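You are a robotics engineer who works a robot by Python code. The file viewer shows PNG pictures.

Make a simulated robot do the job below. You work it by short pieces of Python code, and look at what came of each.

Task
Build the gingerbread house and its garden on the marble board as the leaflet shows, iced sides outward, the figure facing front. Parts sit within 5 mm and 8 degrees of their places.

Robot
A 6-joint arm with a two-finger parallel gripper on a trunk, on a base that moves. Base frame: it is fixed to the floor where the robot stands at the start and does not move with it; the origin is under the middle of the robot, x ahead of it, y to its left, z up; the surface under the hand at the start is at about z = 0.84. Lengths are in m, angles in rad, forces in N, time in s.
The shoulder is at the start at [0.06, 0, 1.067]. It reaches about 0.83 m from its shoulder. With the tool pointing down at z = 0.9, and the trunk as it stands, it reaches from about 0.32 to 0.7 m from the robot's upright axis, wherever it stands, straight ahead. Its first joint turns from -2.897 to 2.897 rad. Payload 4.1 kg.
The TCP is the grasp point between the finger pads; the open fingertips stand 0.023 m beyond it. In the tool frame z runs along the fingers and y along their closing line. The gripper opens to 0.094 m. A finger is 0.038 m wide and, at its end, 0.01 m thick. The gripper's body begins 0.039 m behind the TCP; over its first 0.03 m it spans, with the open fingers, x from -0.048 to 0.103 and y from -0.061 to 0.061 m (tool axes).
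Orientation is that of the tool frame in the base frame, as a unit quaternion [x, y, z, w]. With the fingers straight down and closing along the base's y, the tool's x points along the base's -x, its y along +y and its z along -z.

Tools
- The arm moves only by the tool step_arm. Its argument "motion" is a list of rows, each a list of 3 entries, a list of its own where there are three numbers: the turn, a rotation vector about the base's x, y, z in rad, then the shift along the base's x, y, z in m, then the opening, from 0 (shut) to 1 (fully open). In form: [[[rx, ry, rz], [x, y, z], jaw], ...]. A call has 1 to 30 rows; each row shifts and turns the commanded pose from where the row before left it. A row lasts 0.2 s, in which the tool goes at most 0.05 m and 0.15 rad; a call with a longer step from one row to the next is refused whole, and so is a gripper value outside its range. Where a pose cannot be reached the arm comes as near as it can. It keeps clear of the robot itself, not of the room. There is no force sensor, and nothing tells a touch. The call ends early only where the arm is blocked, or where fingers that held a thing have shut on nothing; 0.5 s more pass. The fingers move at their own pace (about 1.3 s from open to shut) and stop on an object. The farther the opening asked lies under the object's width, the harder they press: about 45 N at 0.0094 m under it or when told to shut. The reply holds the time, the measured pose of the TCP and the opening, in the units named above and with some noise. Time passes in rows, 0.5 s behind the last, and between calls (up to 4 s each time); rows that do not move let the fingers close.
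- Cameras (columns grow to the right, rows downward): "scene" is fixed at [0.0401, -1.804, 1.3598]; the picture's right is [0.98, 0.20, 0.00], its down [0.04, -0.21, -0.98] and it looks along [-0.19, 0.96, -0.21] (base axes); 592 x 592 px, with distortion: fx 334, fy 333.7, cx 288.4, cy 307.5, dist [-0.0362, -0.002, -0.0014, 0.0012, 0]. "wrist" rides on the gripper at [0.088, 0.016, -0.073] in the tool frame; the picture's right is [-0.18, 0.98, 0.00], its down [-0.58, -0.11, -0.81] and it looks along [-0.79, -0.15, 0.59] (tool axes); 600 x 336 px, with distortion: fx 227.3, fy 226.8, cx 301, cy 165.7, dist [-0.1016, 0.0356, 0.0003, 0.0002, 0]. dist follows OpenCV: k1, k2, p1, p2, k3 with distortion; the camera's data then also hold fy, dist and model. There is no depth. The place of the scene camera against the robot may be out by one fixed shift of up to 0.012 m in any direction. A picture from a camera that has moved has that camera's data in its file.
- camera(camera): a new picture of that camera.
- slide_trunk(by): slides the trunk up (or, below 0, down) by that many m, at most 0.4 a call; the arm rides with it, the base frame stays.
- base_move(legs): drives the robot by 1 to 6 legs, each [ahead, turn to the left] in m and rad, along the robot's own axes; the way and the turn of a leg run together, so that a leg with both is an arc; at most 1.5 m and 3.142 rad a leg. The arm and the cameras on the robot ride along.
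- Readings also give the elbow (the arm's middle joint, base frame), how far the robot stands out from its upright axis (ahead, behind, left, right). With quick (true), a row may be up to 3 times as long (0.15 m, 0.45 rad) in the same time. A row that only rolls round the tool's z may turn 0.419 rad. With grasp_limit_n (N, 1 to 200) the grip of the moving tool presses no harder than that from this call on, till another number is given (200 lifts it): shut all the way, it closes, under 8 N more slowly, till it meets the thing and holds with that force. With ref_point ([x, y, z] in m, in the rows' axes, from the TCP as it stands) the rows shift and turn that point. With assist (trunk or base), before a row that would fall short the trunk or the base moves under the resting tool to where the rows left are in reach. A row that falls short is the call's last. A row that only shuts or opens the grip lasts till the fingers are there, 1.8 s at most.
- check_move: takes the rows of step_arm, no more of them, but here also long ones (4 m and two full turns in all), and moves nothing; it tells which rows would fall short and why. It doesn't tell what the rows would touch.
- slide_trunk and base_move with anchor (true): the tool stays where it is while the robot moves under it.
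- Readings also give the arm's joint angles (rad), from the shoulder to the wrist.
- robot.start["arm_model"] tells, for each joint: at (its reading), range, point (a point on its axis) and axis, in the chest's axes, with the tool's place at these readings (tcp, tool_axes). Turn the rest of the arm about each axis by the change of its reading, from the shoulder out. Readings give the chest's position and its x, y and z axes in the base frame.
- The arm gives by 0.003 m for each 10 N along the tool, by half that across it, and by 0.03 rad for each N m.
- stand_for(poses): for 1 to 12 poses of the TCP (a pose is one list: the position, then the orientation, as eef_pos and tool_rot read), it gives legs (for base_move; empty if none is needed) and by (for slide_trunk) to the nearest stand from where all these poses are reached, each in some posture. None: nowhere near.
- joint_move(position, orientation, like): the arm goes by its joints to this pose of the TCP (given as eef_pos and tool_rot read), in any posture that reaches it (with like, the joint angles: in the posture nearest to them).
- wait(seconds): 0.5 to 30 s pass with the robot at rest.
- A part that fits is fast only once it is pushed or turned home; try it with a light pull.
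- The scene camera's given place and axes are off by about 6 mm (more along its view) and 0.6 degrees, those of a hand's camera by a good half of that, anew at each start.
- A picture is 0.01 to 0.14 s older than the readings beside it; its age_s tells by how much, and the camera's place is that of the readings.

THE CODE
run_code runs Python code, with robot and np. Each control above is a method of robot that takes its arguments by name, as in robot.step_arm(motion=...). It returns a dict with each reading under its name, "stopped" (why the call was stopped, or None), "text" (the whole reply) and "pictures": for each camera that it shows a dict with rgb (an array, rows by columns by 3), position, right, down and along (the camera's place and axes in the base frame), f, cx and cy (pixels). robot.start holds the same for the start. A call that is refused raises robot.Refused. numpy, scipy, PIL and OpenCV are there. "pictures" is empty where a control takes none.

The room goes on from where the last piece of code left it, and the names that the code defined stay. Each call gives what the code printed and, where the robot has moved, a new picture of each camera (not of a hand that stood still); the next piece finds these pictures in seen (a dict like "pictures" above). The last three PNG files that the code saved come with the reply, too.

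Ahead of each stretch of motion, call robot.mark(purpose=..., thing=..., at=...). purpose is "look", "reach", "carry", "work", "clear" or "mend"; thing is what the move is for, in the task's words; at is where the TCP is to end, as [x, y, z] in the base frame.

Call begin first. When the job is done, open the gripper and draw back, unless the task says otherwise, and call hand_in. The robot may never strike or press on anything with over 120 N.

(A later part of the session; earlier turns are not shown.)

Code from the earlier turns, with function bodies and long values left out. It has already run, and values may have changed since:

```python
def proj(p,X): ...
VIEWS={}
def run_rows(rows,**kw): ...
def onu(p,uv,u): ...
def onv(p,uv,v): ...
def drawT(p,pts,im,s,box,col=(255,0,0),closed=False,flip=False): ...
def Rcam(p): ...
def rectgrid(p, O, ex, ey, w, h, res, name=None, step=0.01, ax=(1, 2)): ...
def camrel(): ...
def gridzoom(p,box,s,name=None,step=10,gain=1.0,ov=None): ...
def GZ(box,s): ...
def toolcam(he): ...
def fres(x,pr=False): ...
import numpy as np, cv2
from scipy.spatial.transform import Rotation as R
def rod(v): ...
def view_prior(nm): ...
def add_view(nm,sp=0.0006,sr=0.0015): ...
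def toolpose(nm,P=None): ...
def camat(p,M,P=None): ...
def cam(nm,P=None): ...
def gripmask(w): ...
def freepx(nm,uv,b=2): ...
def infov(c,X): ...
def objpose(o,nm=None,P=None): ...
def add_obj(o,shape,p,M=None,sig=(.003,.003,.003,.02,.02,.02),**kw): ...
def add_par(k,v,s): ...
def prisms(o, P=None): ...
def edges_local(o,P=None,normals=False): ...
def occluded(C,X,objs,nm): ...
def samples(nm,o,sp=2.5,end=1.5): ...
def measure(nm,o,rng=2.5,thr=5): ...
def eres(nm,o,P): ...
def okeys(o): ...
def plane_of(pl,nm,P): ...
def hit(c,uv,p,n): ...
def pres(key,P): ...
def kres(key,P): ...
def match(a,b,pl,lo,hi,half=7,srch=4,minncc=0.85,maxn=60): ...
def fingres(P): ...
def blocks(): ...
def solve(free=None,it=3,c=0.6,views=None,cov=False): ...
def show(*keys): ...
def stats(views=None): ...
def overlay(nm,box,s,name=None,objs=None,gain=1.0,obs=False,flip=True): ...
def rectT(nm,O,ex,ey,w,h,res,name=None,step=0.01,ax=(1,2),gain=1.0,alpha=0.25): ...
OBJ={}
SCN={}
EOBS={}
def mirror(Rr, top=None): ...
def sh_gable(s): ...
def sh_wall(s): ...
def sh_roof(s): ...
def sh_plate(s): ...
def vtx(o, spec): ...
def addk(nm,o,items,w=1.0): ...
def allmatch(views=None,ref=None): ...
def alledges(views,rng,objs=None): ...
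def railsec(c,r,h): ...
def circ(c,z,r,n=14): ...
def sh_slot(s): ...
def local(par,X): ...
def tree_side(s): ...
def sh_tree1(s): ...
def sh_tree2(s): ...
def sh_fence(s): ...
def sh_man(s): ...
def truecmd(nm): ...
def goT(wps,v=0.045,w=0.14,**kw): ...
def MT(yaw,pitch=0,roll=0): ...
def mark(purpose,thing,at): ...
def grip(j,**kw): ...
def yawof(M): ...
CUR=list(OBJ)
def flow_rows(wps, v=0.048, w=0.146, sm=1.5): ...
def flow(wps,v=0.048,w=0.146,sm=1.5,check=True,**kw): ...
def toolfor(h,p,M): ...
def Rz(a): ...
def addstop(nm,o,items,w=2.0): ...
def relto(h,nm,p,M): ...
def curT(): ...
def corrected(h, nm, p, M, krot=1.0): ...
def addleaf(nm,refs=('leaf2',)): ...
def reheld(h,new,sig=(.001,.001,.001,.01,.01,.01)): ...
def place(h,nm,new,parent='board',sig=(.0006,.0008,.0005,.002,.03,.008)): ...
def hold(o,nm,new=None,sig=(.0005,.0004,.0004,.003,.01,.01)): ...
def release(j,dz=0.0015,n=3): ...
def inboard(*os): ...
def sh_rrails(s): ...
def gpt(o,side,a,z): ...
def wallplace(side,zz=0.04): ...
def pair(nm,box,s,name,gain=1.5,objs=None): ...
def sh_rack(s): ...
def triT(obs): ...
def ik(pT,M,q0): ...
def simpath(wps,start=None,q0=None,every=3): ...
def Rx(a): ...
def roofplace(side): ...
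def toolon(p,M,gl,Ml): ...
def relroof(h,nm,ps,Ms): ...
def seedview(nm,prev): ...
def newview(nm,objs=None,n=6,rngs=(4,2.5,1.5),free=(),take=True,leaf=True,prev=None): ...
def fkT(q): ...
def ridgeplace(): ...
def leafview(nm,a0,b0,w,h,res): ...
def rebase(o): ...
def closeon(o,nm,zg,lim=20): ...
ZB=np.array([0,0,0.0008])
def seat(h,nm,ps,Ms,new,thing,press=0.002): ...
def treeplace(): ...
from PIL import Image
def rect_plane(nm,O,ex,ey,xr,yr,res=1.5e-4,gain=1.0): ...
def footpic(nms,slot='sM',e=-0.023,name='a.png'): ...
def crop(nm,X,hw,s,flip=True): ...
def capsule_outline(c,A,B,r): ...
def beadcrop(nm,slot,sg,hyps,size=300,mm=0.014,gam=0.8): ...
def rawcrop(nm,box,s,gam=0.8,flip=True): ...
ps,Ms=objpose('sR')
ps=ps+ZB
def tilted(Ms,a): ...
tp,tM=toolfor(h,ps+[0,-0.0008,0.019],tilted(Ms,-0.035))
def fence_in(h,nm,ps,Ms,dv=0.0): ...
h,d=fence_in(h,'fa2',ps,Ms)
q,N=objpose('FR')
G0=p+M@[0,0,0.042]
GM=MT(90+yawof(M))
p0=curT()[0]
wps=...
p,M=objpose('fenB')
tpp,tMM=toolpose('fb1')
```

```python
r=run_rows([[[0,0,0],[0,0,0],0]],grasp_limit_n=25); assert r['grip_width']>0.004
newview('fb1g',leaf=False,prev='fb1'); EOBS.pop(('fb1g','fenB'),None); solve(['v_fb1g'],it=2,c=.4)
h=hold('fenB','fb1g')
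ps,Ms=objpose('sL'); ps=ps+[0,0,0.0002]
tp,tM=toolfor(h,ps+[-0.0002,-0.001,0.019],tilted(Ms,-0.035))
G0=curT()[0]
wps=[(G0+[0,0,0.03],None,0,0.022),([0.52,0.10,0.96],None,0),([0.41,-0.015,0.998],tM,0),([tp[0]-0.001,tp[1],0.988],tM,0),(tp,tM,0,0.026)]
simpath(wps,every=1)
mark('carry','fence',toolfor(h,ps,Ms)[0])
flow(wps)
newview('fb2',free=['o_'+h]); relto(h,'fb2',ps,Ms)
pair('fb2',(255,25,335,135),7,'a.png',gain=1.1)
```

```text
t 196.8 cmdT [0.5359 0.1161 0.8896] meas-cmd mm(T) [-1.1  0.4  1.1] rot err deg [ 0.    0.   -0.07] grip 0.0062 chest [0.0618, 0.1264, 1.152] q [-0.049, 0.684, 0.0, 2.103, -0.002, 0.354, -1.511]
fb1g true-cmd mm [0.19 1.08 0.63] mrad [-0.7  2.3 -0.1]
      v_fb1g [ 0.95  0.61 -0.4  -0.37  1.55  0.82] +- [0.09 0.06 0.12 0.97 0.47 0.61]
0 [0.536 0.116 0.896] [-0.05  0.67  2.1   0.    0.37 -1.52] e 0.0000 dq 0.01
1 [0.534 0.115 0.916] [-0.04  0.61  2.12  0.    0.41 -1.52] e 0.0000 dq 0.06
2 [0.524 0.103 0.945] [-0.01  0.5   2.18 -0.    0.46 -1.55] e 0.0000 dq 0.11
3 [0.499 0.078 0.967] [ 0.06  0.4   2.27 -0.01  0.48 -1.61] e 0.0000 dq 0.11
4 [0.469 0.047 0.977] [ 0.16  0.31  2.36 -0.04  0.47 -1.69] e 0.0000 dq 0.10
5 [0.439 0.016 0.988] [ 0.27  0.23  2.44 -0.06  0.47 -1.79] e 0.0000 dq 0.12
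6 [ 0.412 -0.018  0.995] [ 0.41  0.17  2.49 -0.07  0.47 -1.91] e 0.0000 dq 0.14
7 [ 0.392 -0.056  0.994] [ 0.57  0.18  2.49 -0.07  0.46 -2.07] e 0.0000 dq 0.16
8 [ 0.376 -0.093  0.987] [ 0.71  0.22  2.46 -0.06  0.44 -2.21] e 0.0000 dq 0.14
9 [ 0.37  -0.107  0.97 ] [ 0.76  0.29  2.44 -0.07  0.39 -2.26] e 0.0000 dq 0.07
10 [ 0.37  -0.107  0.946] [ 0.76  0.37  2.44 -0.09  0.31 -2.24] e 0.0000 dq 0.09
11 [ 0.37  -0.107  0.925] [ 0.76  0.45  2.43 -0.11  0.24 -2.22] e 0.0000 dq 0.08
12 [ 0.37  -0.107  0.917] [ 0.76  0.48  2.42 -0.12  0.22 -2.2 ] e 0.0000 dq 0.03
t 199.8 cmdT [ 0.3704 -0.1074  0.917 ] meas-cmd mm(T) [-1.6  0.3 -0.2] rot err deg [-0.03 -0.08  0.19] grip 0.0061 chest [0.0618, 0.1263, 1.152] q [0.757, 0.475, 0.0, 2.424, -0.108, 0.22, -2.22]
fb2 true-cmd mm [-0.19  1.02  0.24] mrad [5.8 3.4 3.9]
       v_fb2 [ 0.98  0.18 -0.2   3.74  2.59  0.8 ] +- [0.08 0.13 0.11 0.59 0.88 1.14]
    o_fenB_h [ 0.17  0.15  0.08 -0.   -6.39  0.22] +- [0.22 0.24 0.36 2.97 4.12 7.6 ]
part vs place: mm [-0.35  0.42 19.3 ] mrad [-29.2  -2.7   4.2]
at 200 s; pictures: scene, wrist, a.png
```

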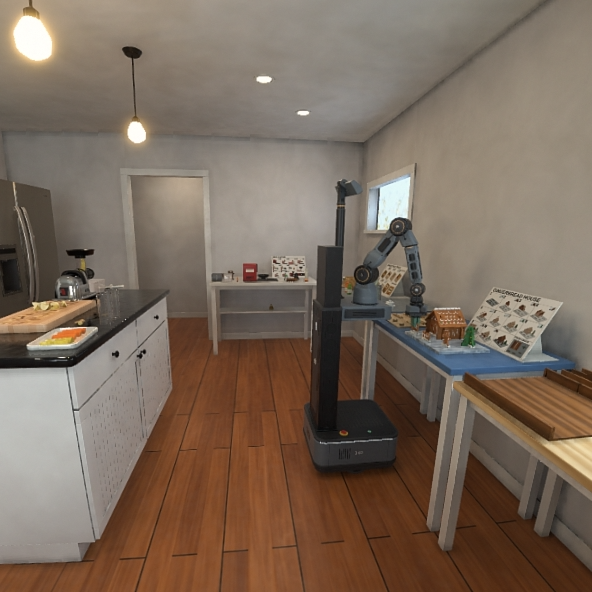

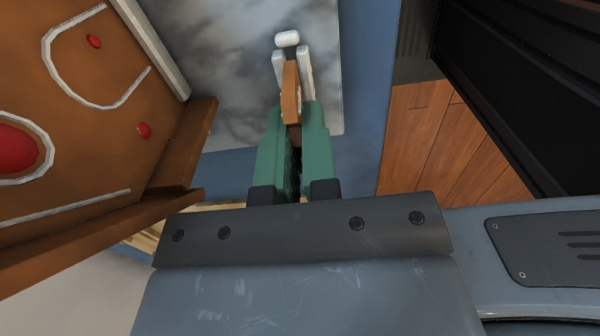

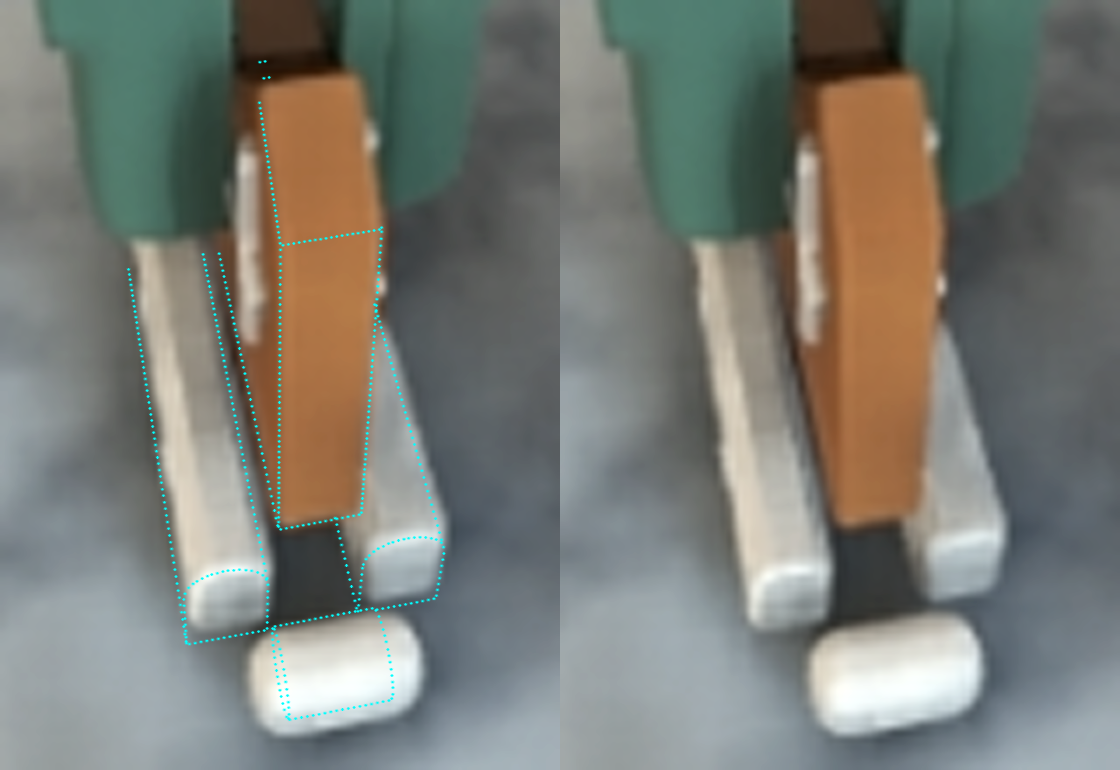

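```python
ps2=ps+[0.0002,0.0009,0]
h,d=fence_in(h,'fb2',ps2,Ms)
Image.fromarray(np.hstack([overlay('fb2s',(255,25,335,135),6,gain=1.1),overlay('fb2s',(255,25,335,135),6,objs=[],gain=1.1),overlay('fa2s',(255,25,335,135),6,objs=[],gain=1.1)])).save('a.png')
```

```text
t 201.3 cmdT [ 0.3711 -0.1083  0.8962] meas-cmd mm(T) [-0.3 -0.1  1. ] rot err deg [ 0.23 -0.25 -0.17] grip 0.0061 chest [0.0615, 0.1263, 1.1521] q [0.771, 0.553, 0.0, 2.389, -0.005, 0.201, -2.328]
fb2s true-cmd mm [0.22 0.85 1.86] mrad [ 7.2 -1.1 -0.4]
      v_fb2s [0.36 0.61 0.63 2.6  1.36 0.69] +- [0.08 0.14 0.13 0.95 1.27 1.14]
   o_fenB_h2 [ 0.24 -0.37 -0.01  0.86 -7.31 -3.64] +- [0.28 0.62 0.81 8.86 5.62 8.58]
part vs place: mm [ 0.77 -0.6   0.11] mrad [  4.5 -10.4  -6.4]
at 201 s; pictures: scene, wrist, a.png
```

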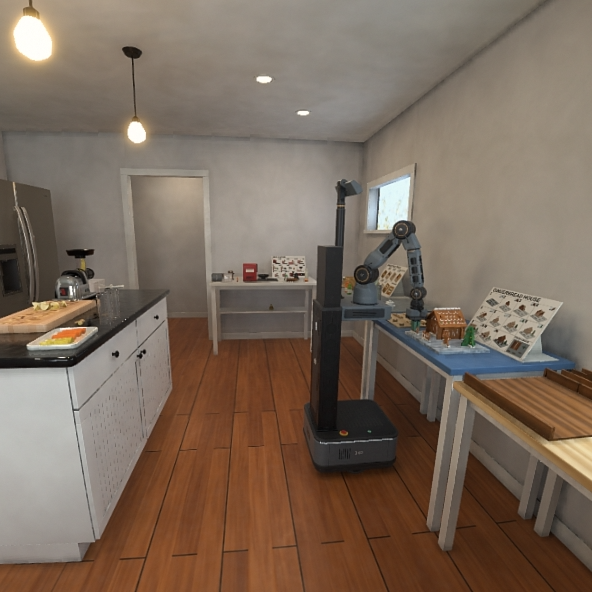

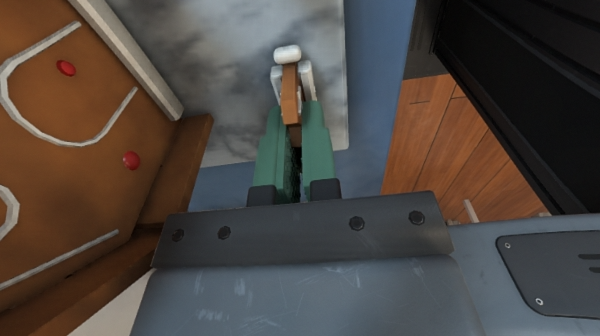

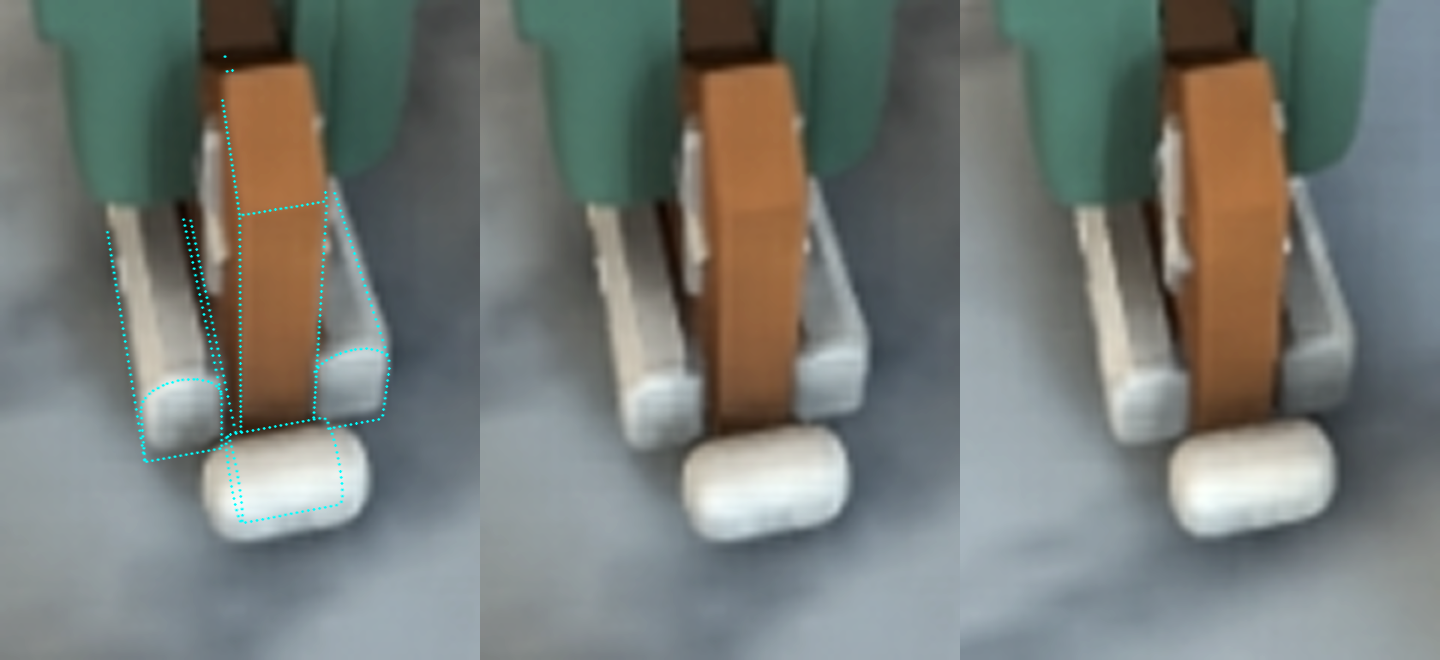

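```python
place(h,'fb2s','FL'); p0=curT()[0]
mark('clear','fence',np.array([0.37,-0.19,1.10]))
release(0.3,dz=0.001)
newview('fb2r',free=['o_FL'],prev='fb2'); inboard('FL','sL')
pair('fb2r',(250,30,350,200),5,'a.png',gain=1.1)
BUILD=['GB','GF','WR','WL','RR','RL','RIDGE','T1','T2','MAN','FR','FL']
def prev_view(p,M,w=0.094):
    c=camat(np.array(p),M); im=np.full((336,600,3),255,np.uint8); im[gripmask(w)>0]=150
    for o in BUILD+['board','leaf']:
        q,N=objpose(o); a,b=edges_local(o); A=a@N.T+q; B=b@N.T+q; ok=infov(c,A)&infov(c,B)
        for u0,u1 in zip(proj(c,A[ok]) if ok.any() else [],proj(c,B[ok]) if ok.any() else []): cv2.line(im,tuple(np.round(u0).astype(int).tolist()),tuple(np.round(u1).astype(int).tolist()),(200,0,0),1)
    return im[::-1,::-1]
Image.fromarray(np.vstack([np.hstack([prev_view([0.37,-0.19,1.10],MT(0)),prev_view([0.37,-0.19,1.06],MT(0))]),np.hstack([prev_view([0.36,-0.14,1.08],MT(0)),prev_view([0.37,-0.22,1.08],MT(25))])])).save('b.png')
```

```text
t 202.1 cmdT [ 0.3711 -0.1083  0.8972] meas-cmd mm(T) [-0.8  0.6 -0.8] rot err deg [ 0.23 -0.25 -0.17] grip 0.0283 chest [0.0618, 0.1263, 1.1519] q [0.775, 0.555, 0.0, 2.389, -0.005, 0.199, -2.334]
fb2r true-cmd mm [-0.65  0.37 -0.06] mrad [ 6.7 -0.8  0. ]
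      v_fb2r [ 0.47 -0.72  0.16  2.67  1.71  0.37] +- [0.1  0.17 0.13 1.01 1.26 1.32]
        o_FL [ 0.21  0.28  0.18 -0.12 -6.18 -3.32] +- [0.16 0.44 0.33 1.97 3.77 2.81]
FL [-98.77 118.58   0.49] [  4.5 -16.5  -9.7]
sL [-99.96 117.99   0.  ] [0. 0. 0.]
at 202 s; pictures: scene, wrist, a.png, b.png
```

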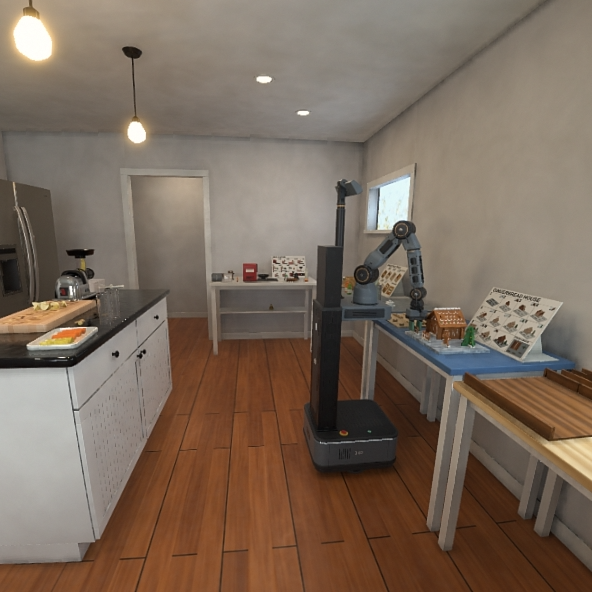

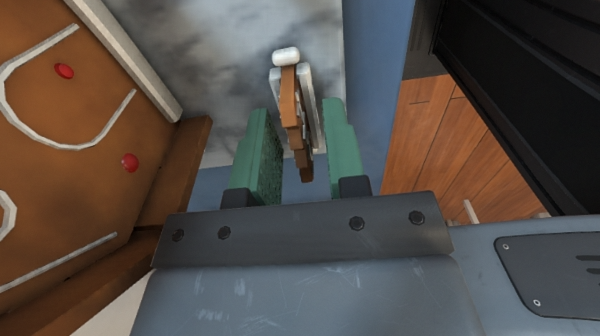

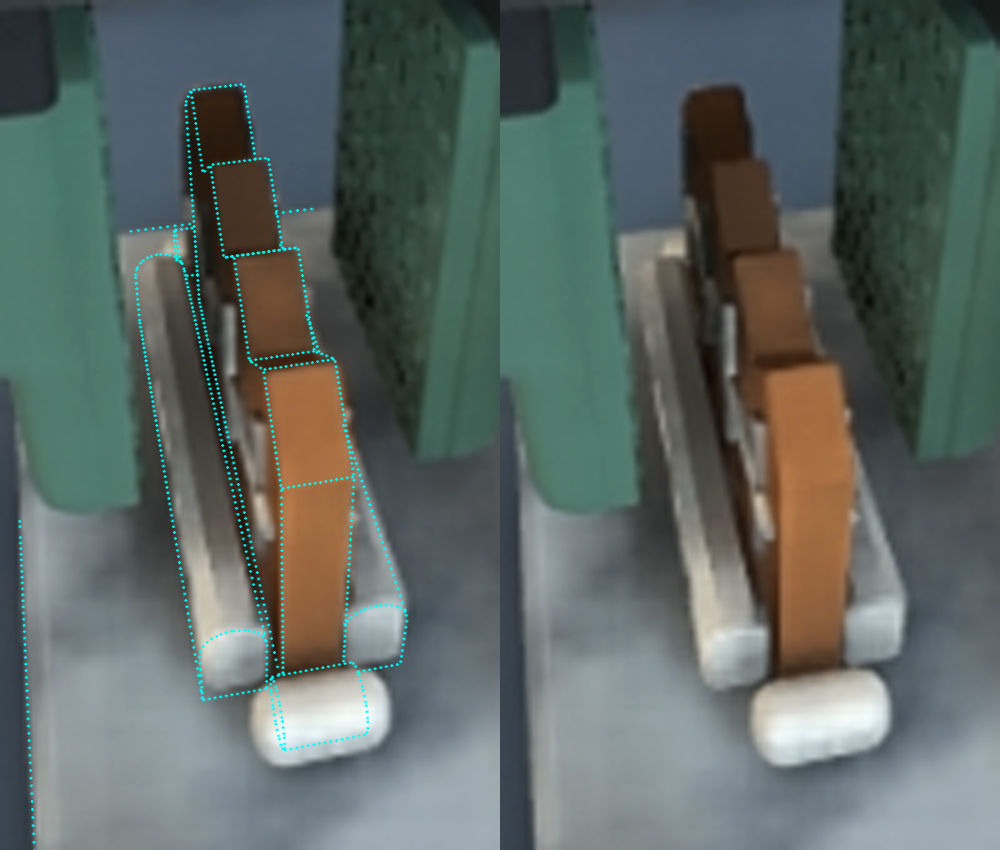

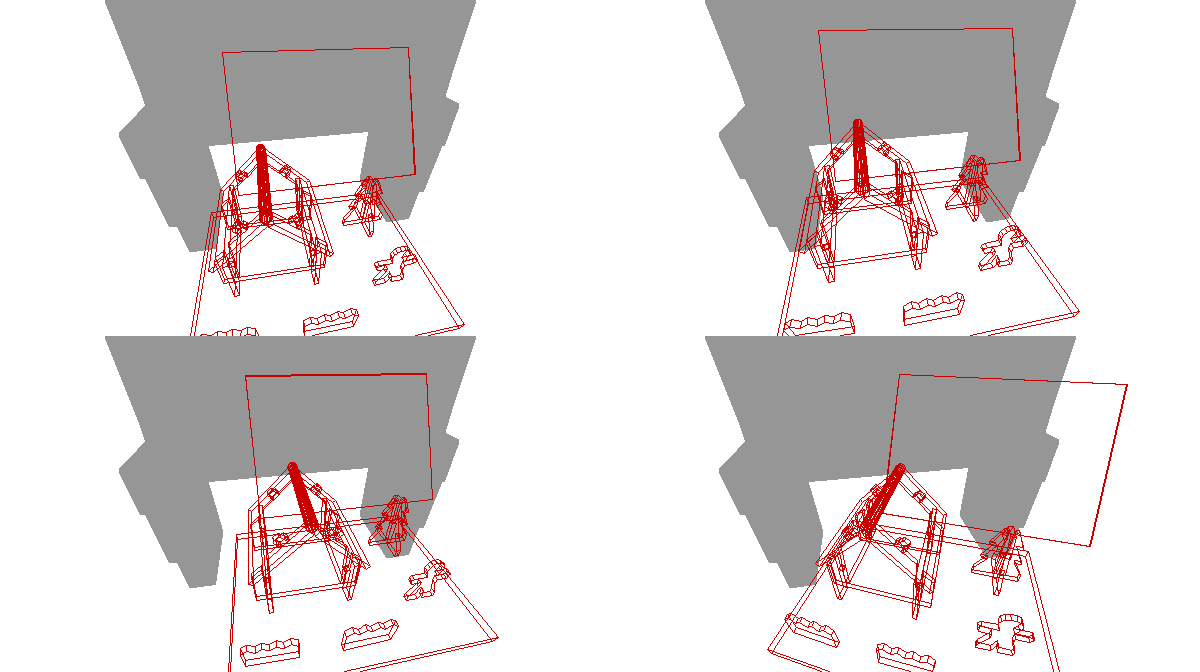

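```python
p0=curT()[0]; PF=np.array([0.36,-0.22,1.10])
wps=[(p0+[0,0,0.035],None,0.3,0.028),([p0[0]-0.002,p0[1]-0.003,1.0],None,0.3),([0.365,-0.15,1.05],MT(68),0.3),(PF,MT(22),1.0)]
simpath(wps,every=1)
mark('clear','gingerbread house and garden',PF)
flow(wps)
newview('fin')
pair('fin',(120,0,500,230),2,'a.png',gain=1.15)
Image.fromarray(overlay('fin',(120,0,500,230),4,objs=[],gain=1.2)).save('b.png')
```

```text
0 [ 0.371 -0.108  0.906] [ 0.77  0.53  2.39 -0.03  0.22 -2.3 ] e 0.0000 dq 0.03
1 [ 0.371 -0.109  0.932] [ 0.77  0.43  2.41 -0.02  0.3  -2.31] e 0.0000 dq 0.09
2 [ 0.37  -0.11   0.971] [ 0.78  0.3   2.42 -0.01  0.43 -2.32] e 0.0000 dq 0.14
3 [ 0.369 -0.117  1.005] [ 0.8   0.2   2.4  -0.01  0.55 -2.29] e 0.0000 dq 0.12
4 [ 0.367 -0.131  1.025] [ 0.83  0.16  2.36 -0.01  0.62 -2.2 ] e 0.0000 dq 0.09
5 [ 0.366 -0.145  1.043] [ 0.87  0.14  2.32 -0.    0.69 -2.1 ] e 0.0000 dq 0.10
6 [ 0.364 -0.158  1.056] [ 0.89  0.13  2.27 -0.    0.74 -1.99] e 0.0000 dq 0.11
7 [ 0.364 -0.17   1.064] [ 0.92  0.13  2.23 -0.    0.77 -1.88] e 0.0000 dq 0.11
8 [ 0.363 -0.182  1.073] [ 0.94  0.14  2.19 -0.    0.81 -1.77] e 0.0000 dq 0.11
9 [ 0.362 -0.194  1.081] [ 0.96  0.15  2.15 -0.    0.84 -1.65] e 0.0000 dq 0.12
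10 [ 0.361 -0.206  1.09 ] [ 0.98  0.16  2.11 -0.    0.88 -1.53] e 0.0000 dq 0.12
11 [ 0.36  -0.216  1.097] [ 1.    0.17  2.07 -0.    0.91 -1.43] e 0.0000 dq 0.10
12 [ 0.36 -0.22  1.1 ] [ 1.01  0.17  2.06 -0.    0.92 -1.39] e 0.0000 dq 0.04
t 205.1 cmdT [ 0.36 -0.22  1.1 ] meas-cmd mm(T) [-1.6  0.4  0.3] rot err deg [ 0.24 -0.22 -0.  ] grip 0.0938 chest [0.0618, 0.1263, 1.1519] q [1.009, 0.166, 0.0, 2.059, 0.003, 0.918, -1.398]
fin true-cmd mm [-0.41  0.78  0.56] mrad [ 3.4 -1.9  0.3]
       v_fin [ 0.89  0.16 -0.04  0.13  0.84  1.29] +- [0.12 0.12 0.15 0.36 0.57 0.32]
at 205 s; pictures: scene, wrist, a.png, b.png
```

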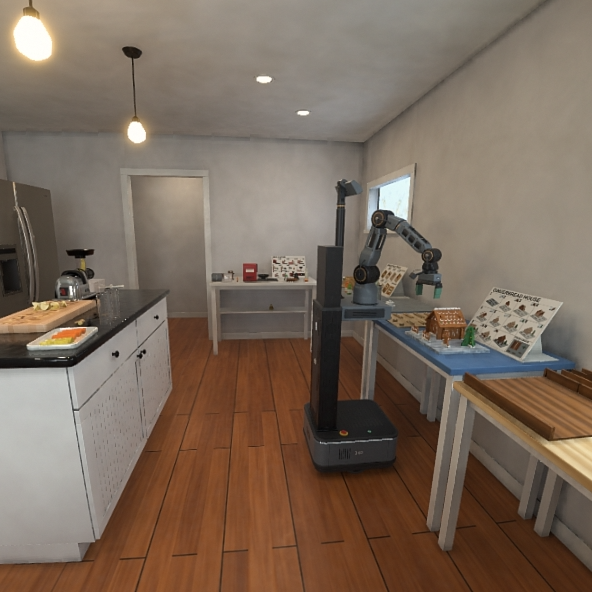

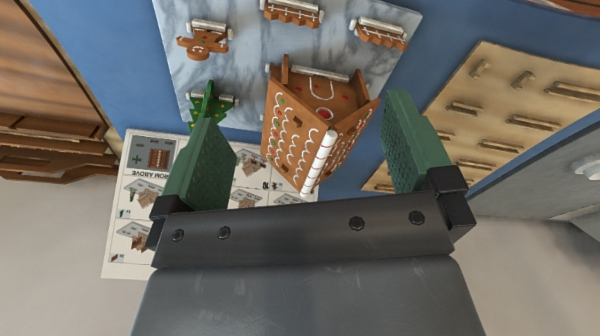

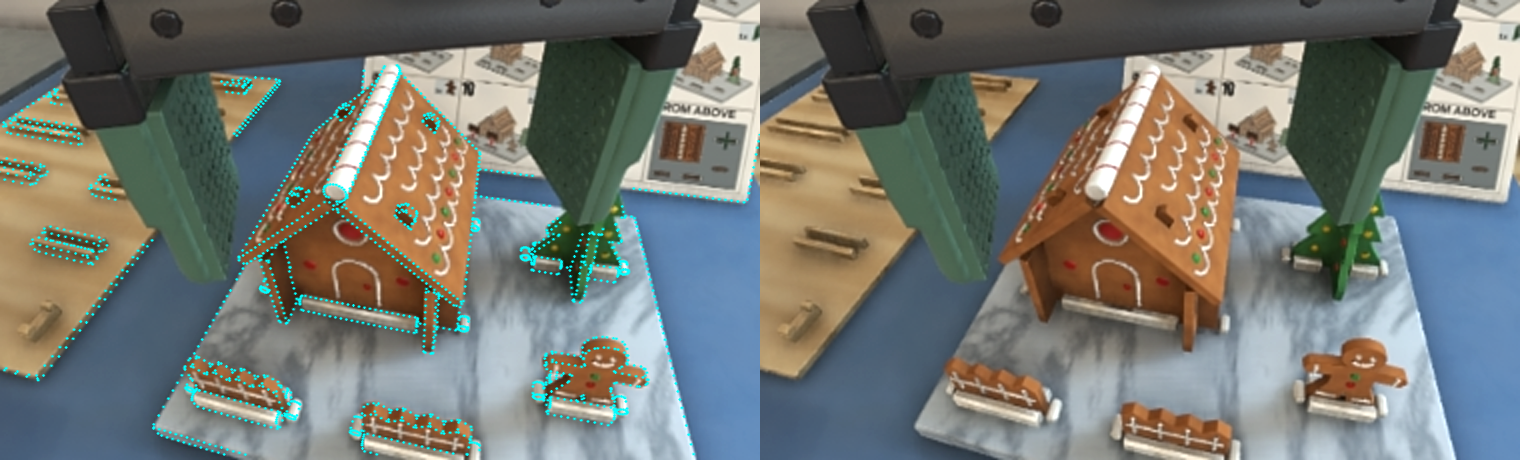

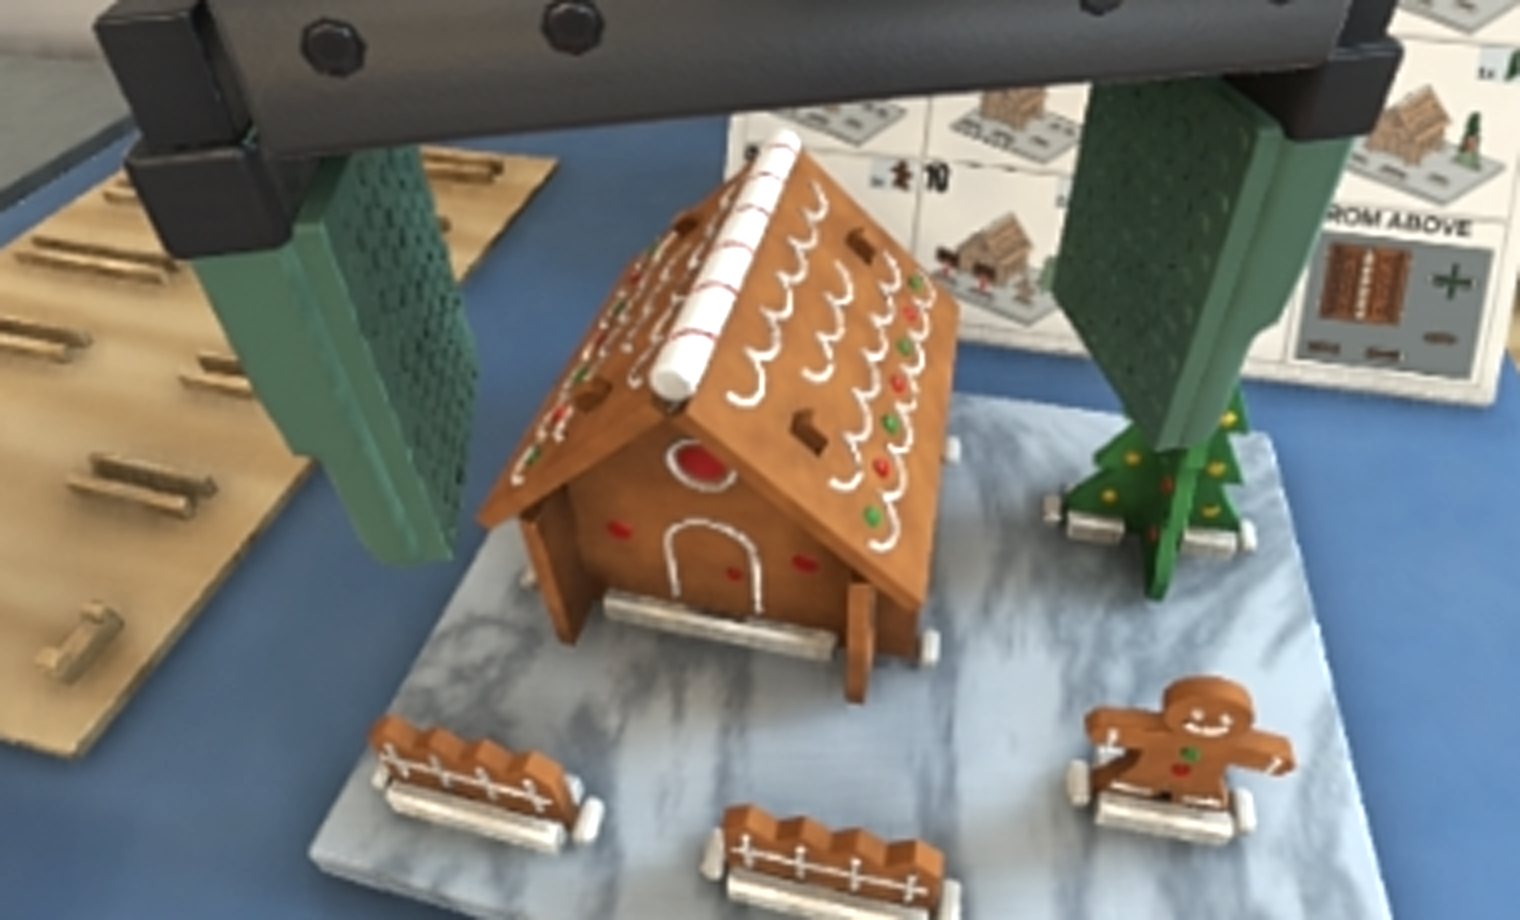

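```python
Image.fromarray(overlay('fin',(160,0,430,205),5,objs=BUILD+['board'],gain=1.2)).save('a.png')
new=[]
for o in BUILD:
    q,N=objpose(o); add_obj(o+'_f',OBJ[o]['shape'],q,N,sig=(.003,.003,.003,.03,.03,.03)); new.append(o+'_f'); EOBS.pop(('fin',o),None)
SCN['fin']=[o for o in SCN['fin'] if o not in BUILD]+new
for rng in (4,2.5,1.5):
    alledges(['fin'],rng); solve(['o_'+o for o in new],it=3,c=rng/3.5)
for o in BUILD:
    q,N=objpose(o); q2,N2=objpose(o+'_f')
    print(o,'shift since placing mm',np.round((q2-q)*1e3,1),'deg %.1f'%np.degrees(R.from_matrix(N2@N.T).magnitude()))
inboard(*BUILD)
Image.fromarray(np.clip(VIEWS['fin']['rgb'][::-1,::-1]*1.15,0,255).astype(np.uint8)).resize((1500,840),Image.LANCZOS).save('b.png')
```

```text
GB shift since placing mm [ 0.  -0.6 -0.2] deg 0.3
GF shift since placing mm [ 0.5  0.2 -0. ] deg 0.4
WR shift since placing mm [0.7 0.2 0.3] deg 0.5
WL shift since placing mm [0.4 0.2 0.3] deg 0.5
RR shift since placing mm [ 1.1  0.3 -0.8] deg 0.4
RL shift since placing mm [ 2.6 -5.   0.1] deg 1.8
RIDGE shift since placing mm [-0.  -0.3 -0.1] deg 0.1
T1 shift since placing mm [ 0.3  0.1 -0.2] deg 0.5
T2 shift since placing mm [ 1.  -0.2  0.5] deg 0.6
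MAN shift since placing mm [-0.5 -0.  -0.7] deg 0.6
FR shift since placing mm [-0.4  0.5  1.5] deg 0.2
FL shift since placing mm [-0.4 -0.2  0.6] deg 0.6
GB [85.39 60.52  0.66] [ 0.3 -3.2 -0.5]
GF [-14.87  59.74   0.78] [-0.7 -2.   0.1]
WR [34.79  3.9   0.86] [-6.5  0.8  9.8]
WL [ 34.87 115.31   1.13] [-1.5  1.7  8.4]
RR [ 35.43 -13.69  67.84] [-777.4   -3.9    3. ]
RL [ 35.35 133.75  69.3 ] [796.2  10.7   4. ]
RIDGE [ 35.58  60.42 145.38] [75.1 -5.   1.8]
T1 [  60.11 -105.47    0.76] [ 1.6 -1.6  1.6]
T2 [  59.37 -105.7     1.1 ] [-0.4  0.2  8.9]
MAN [-54.92 -99.41   1.28] [13.2  3.4  1.8]
FR [-100.43    1.23   -0.04] [1.5 9.7 5.9]
FL [-98.77 118.58   0.49] [  4.5 -16.5  -9.7]
at 205 s; pictures: a.png, b.png
```

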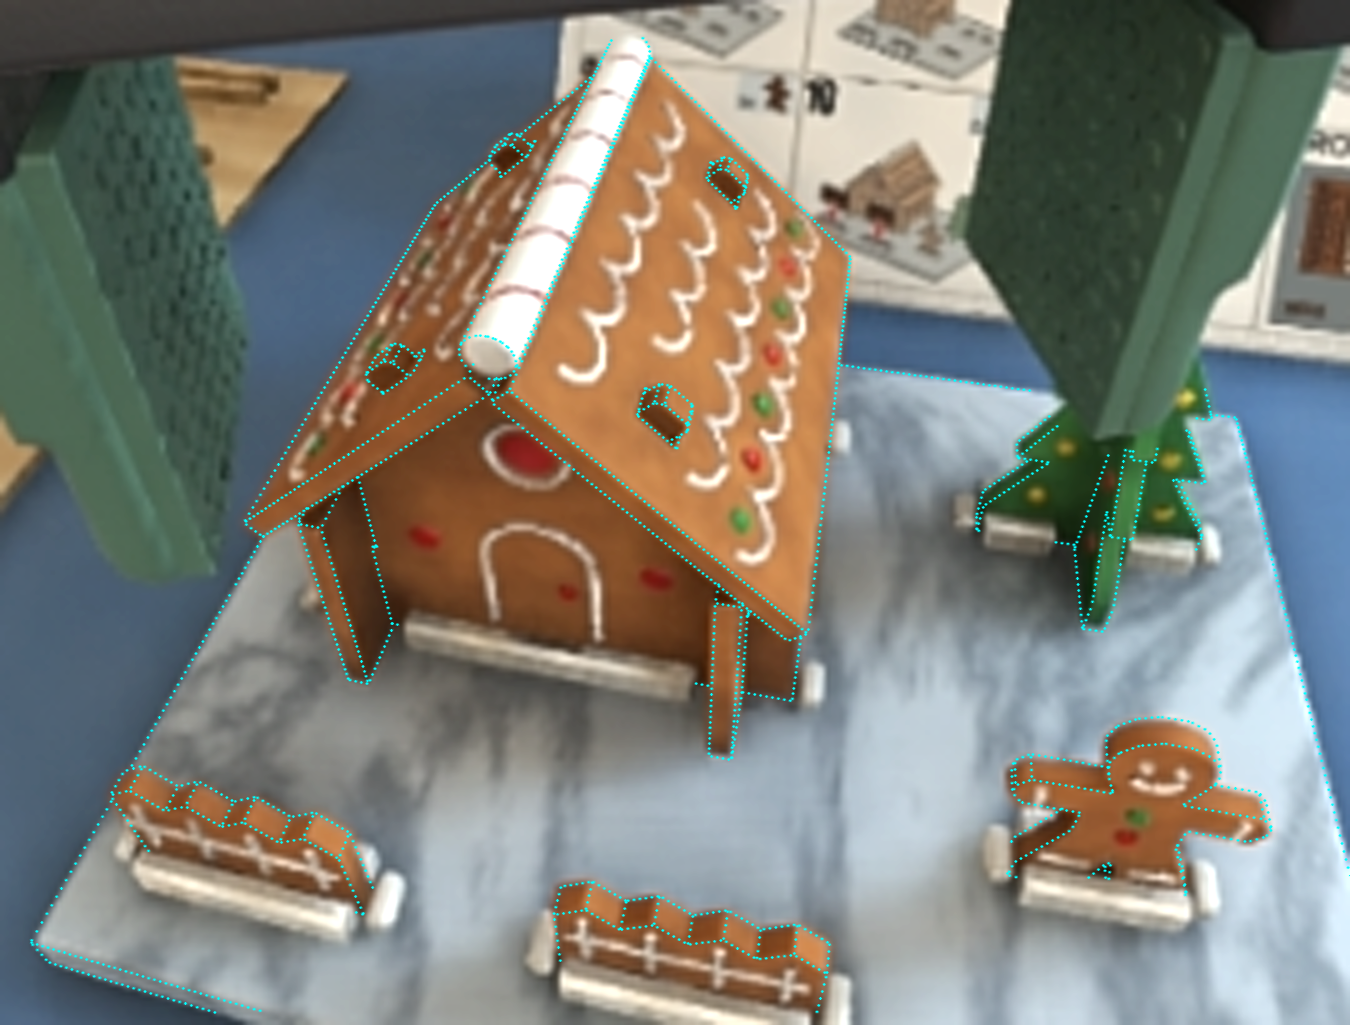

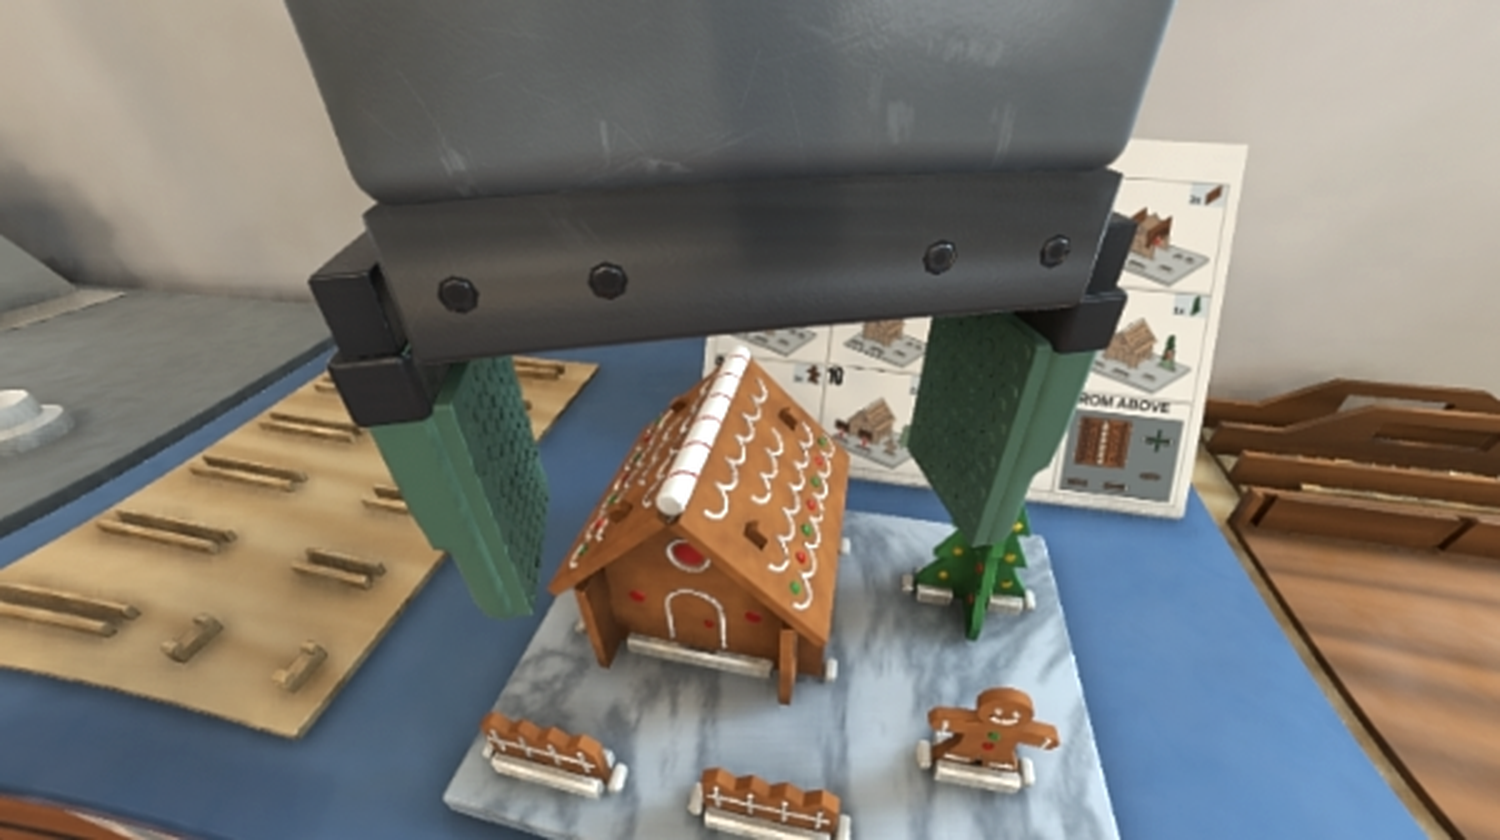

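```python
box=(305,85,390,200)
sv=list(SCN['fin'])
a1=overlay('fin',box,6,objs=['RL_f'],gain=1.3)
SCN['fin']=list(CUR); a0=overlay('fin',box,6,objs=['RL'],gain=1.3); a2=overlay('fin',box,6,objs=[],gain=1.3)
Image.fromarray(np.hstack([a0,a1,a2])).save('a.png')
pair('fb2',(0,60,240,336),3,'b.png',gain=1.8,objs=['RL','WL','GF'])
```

```text
at 205 s; pictures: a.png, b.png
```

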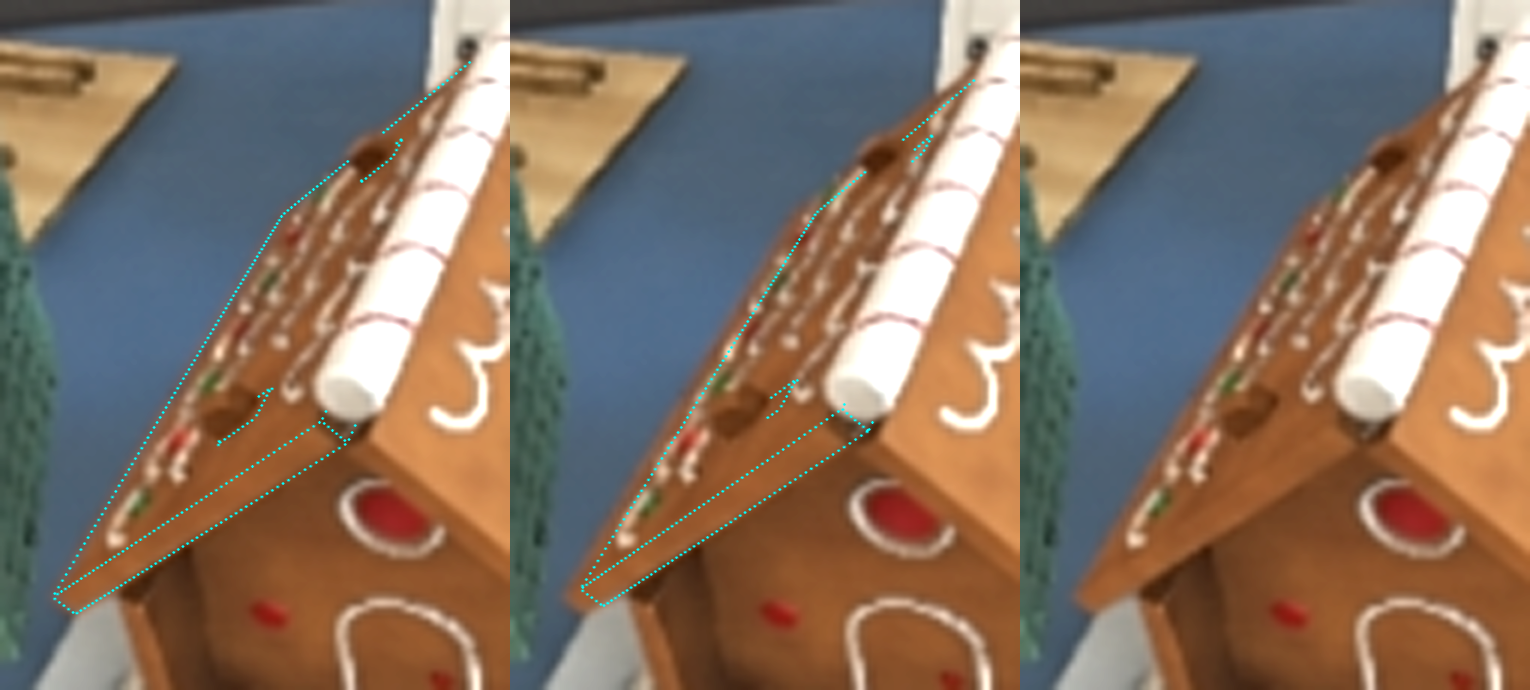

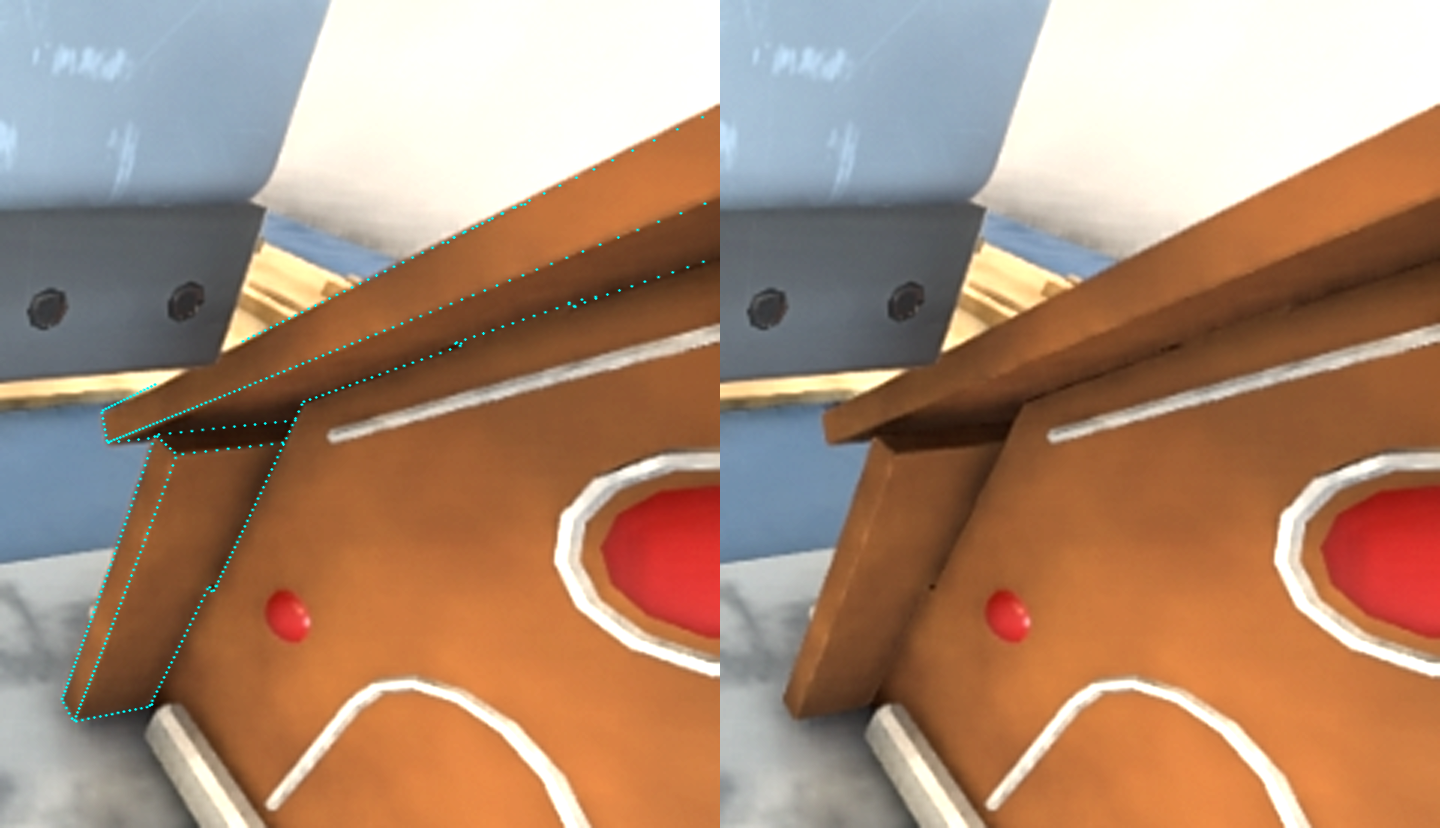

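Request:
hand_in()

```text
Handed in.
```

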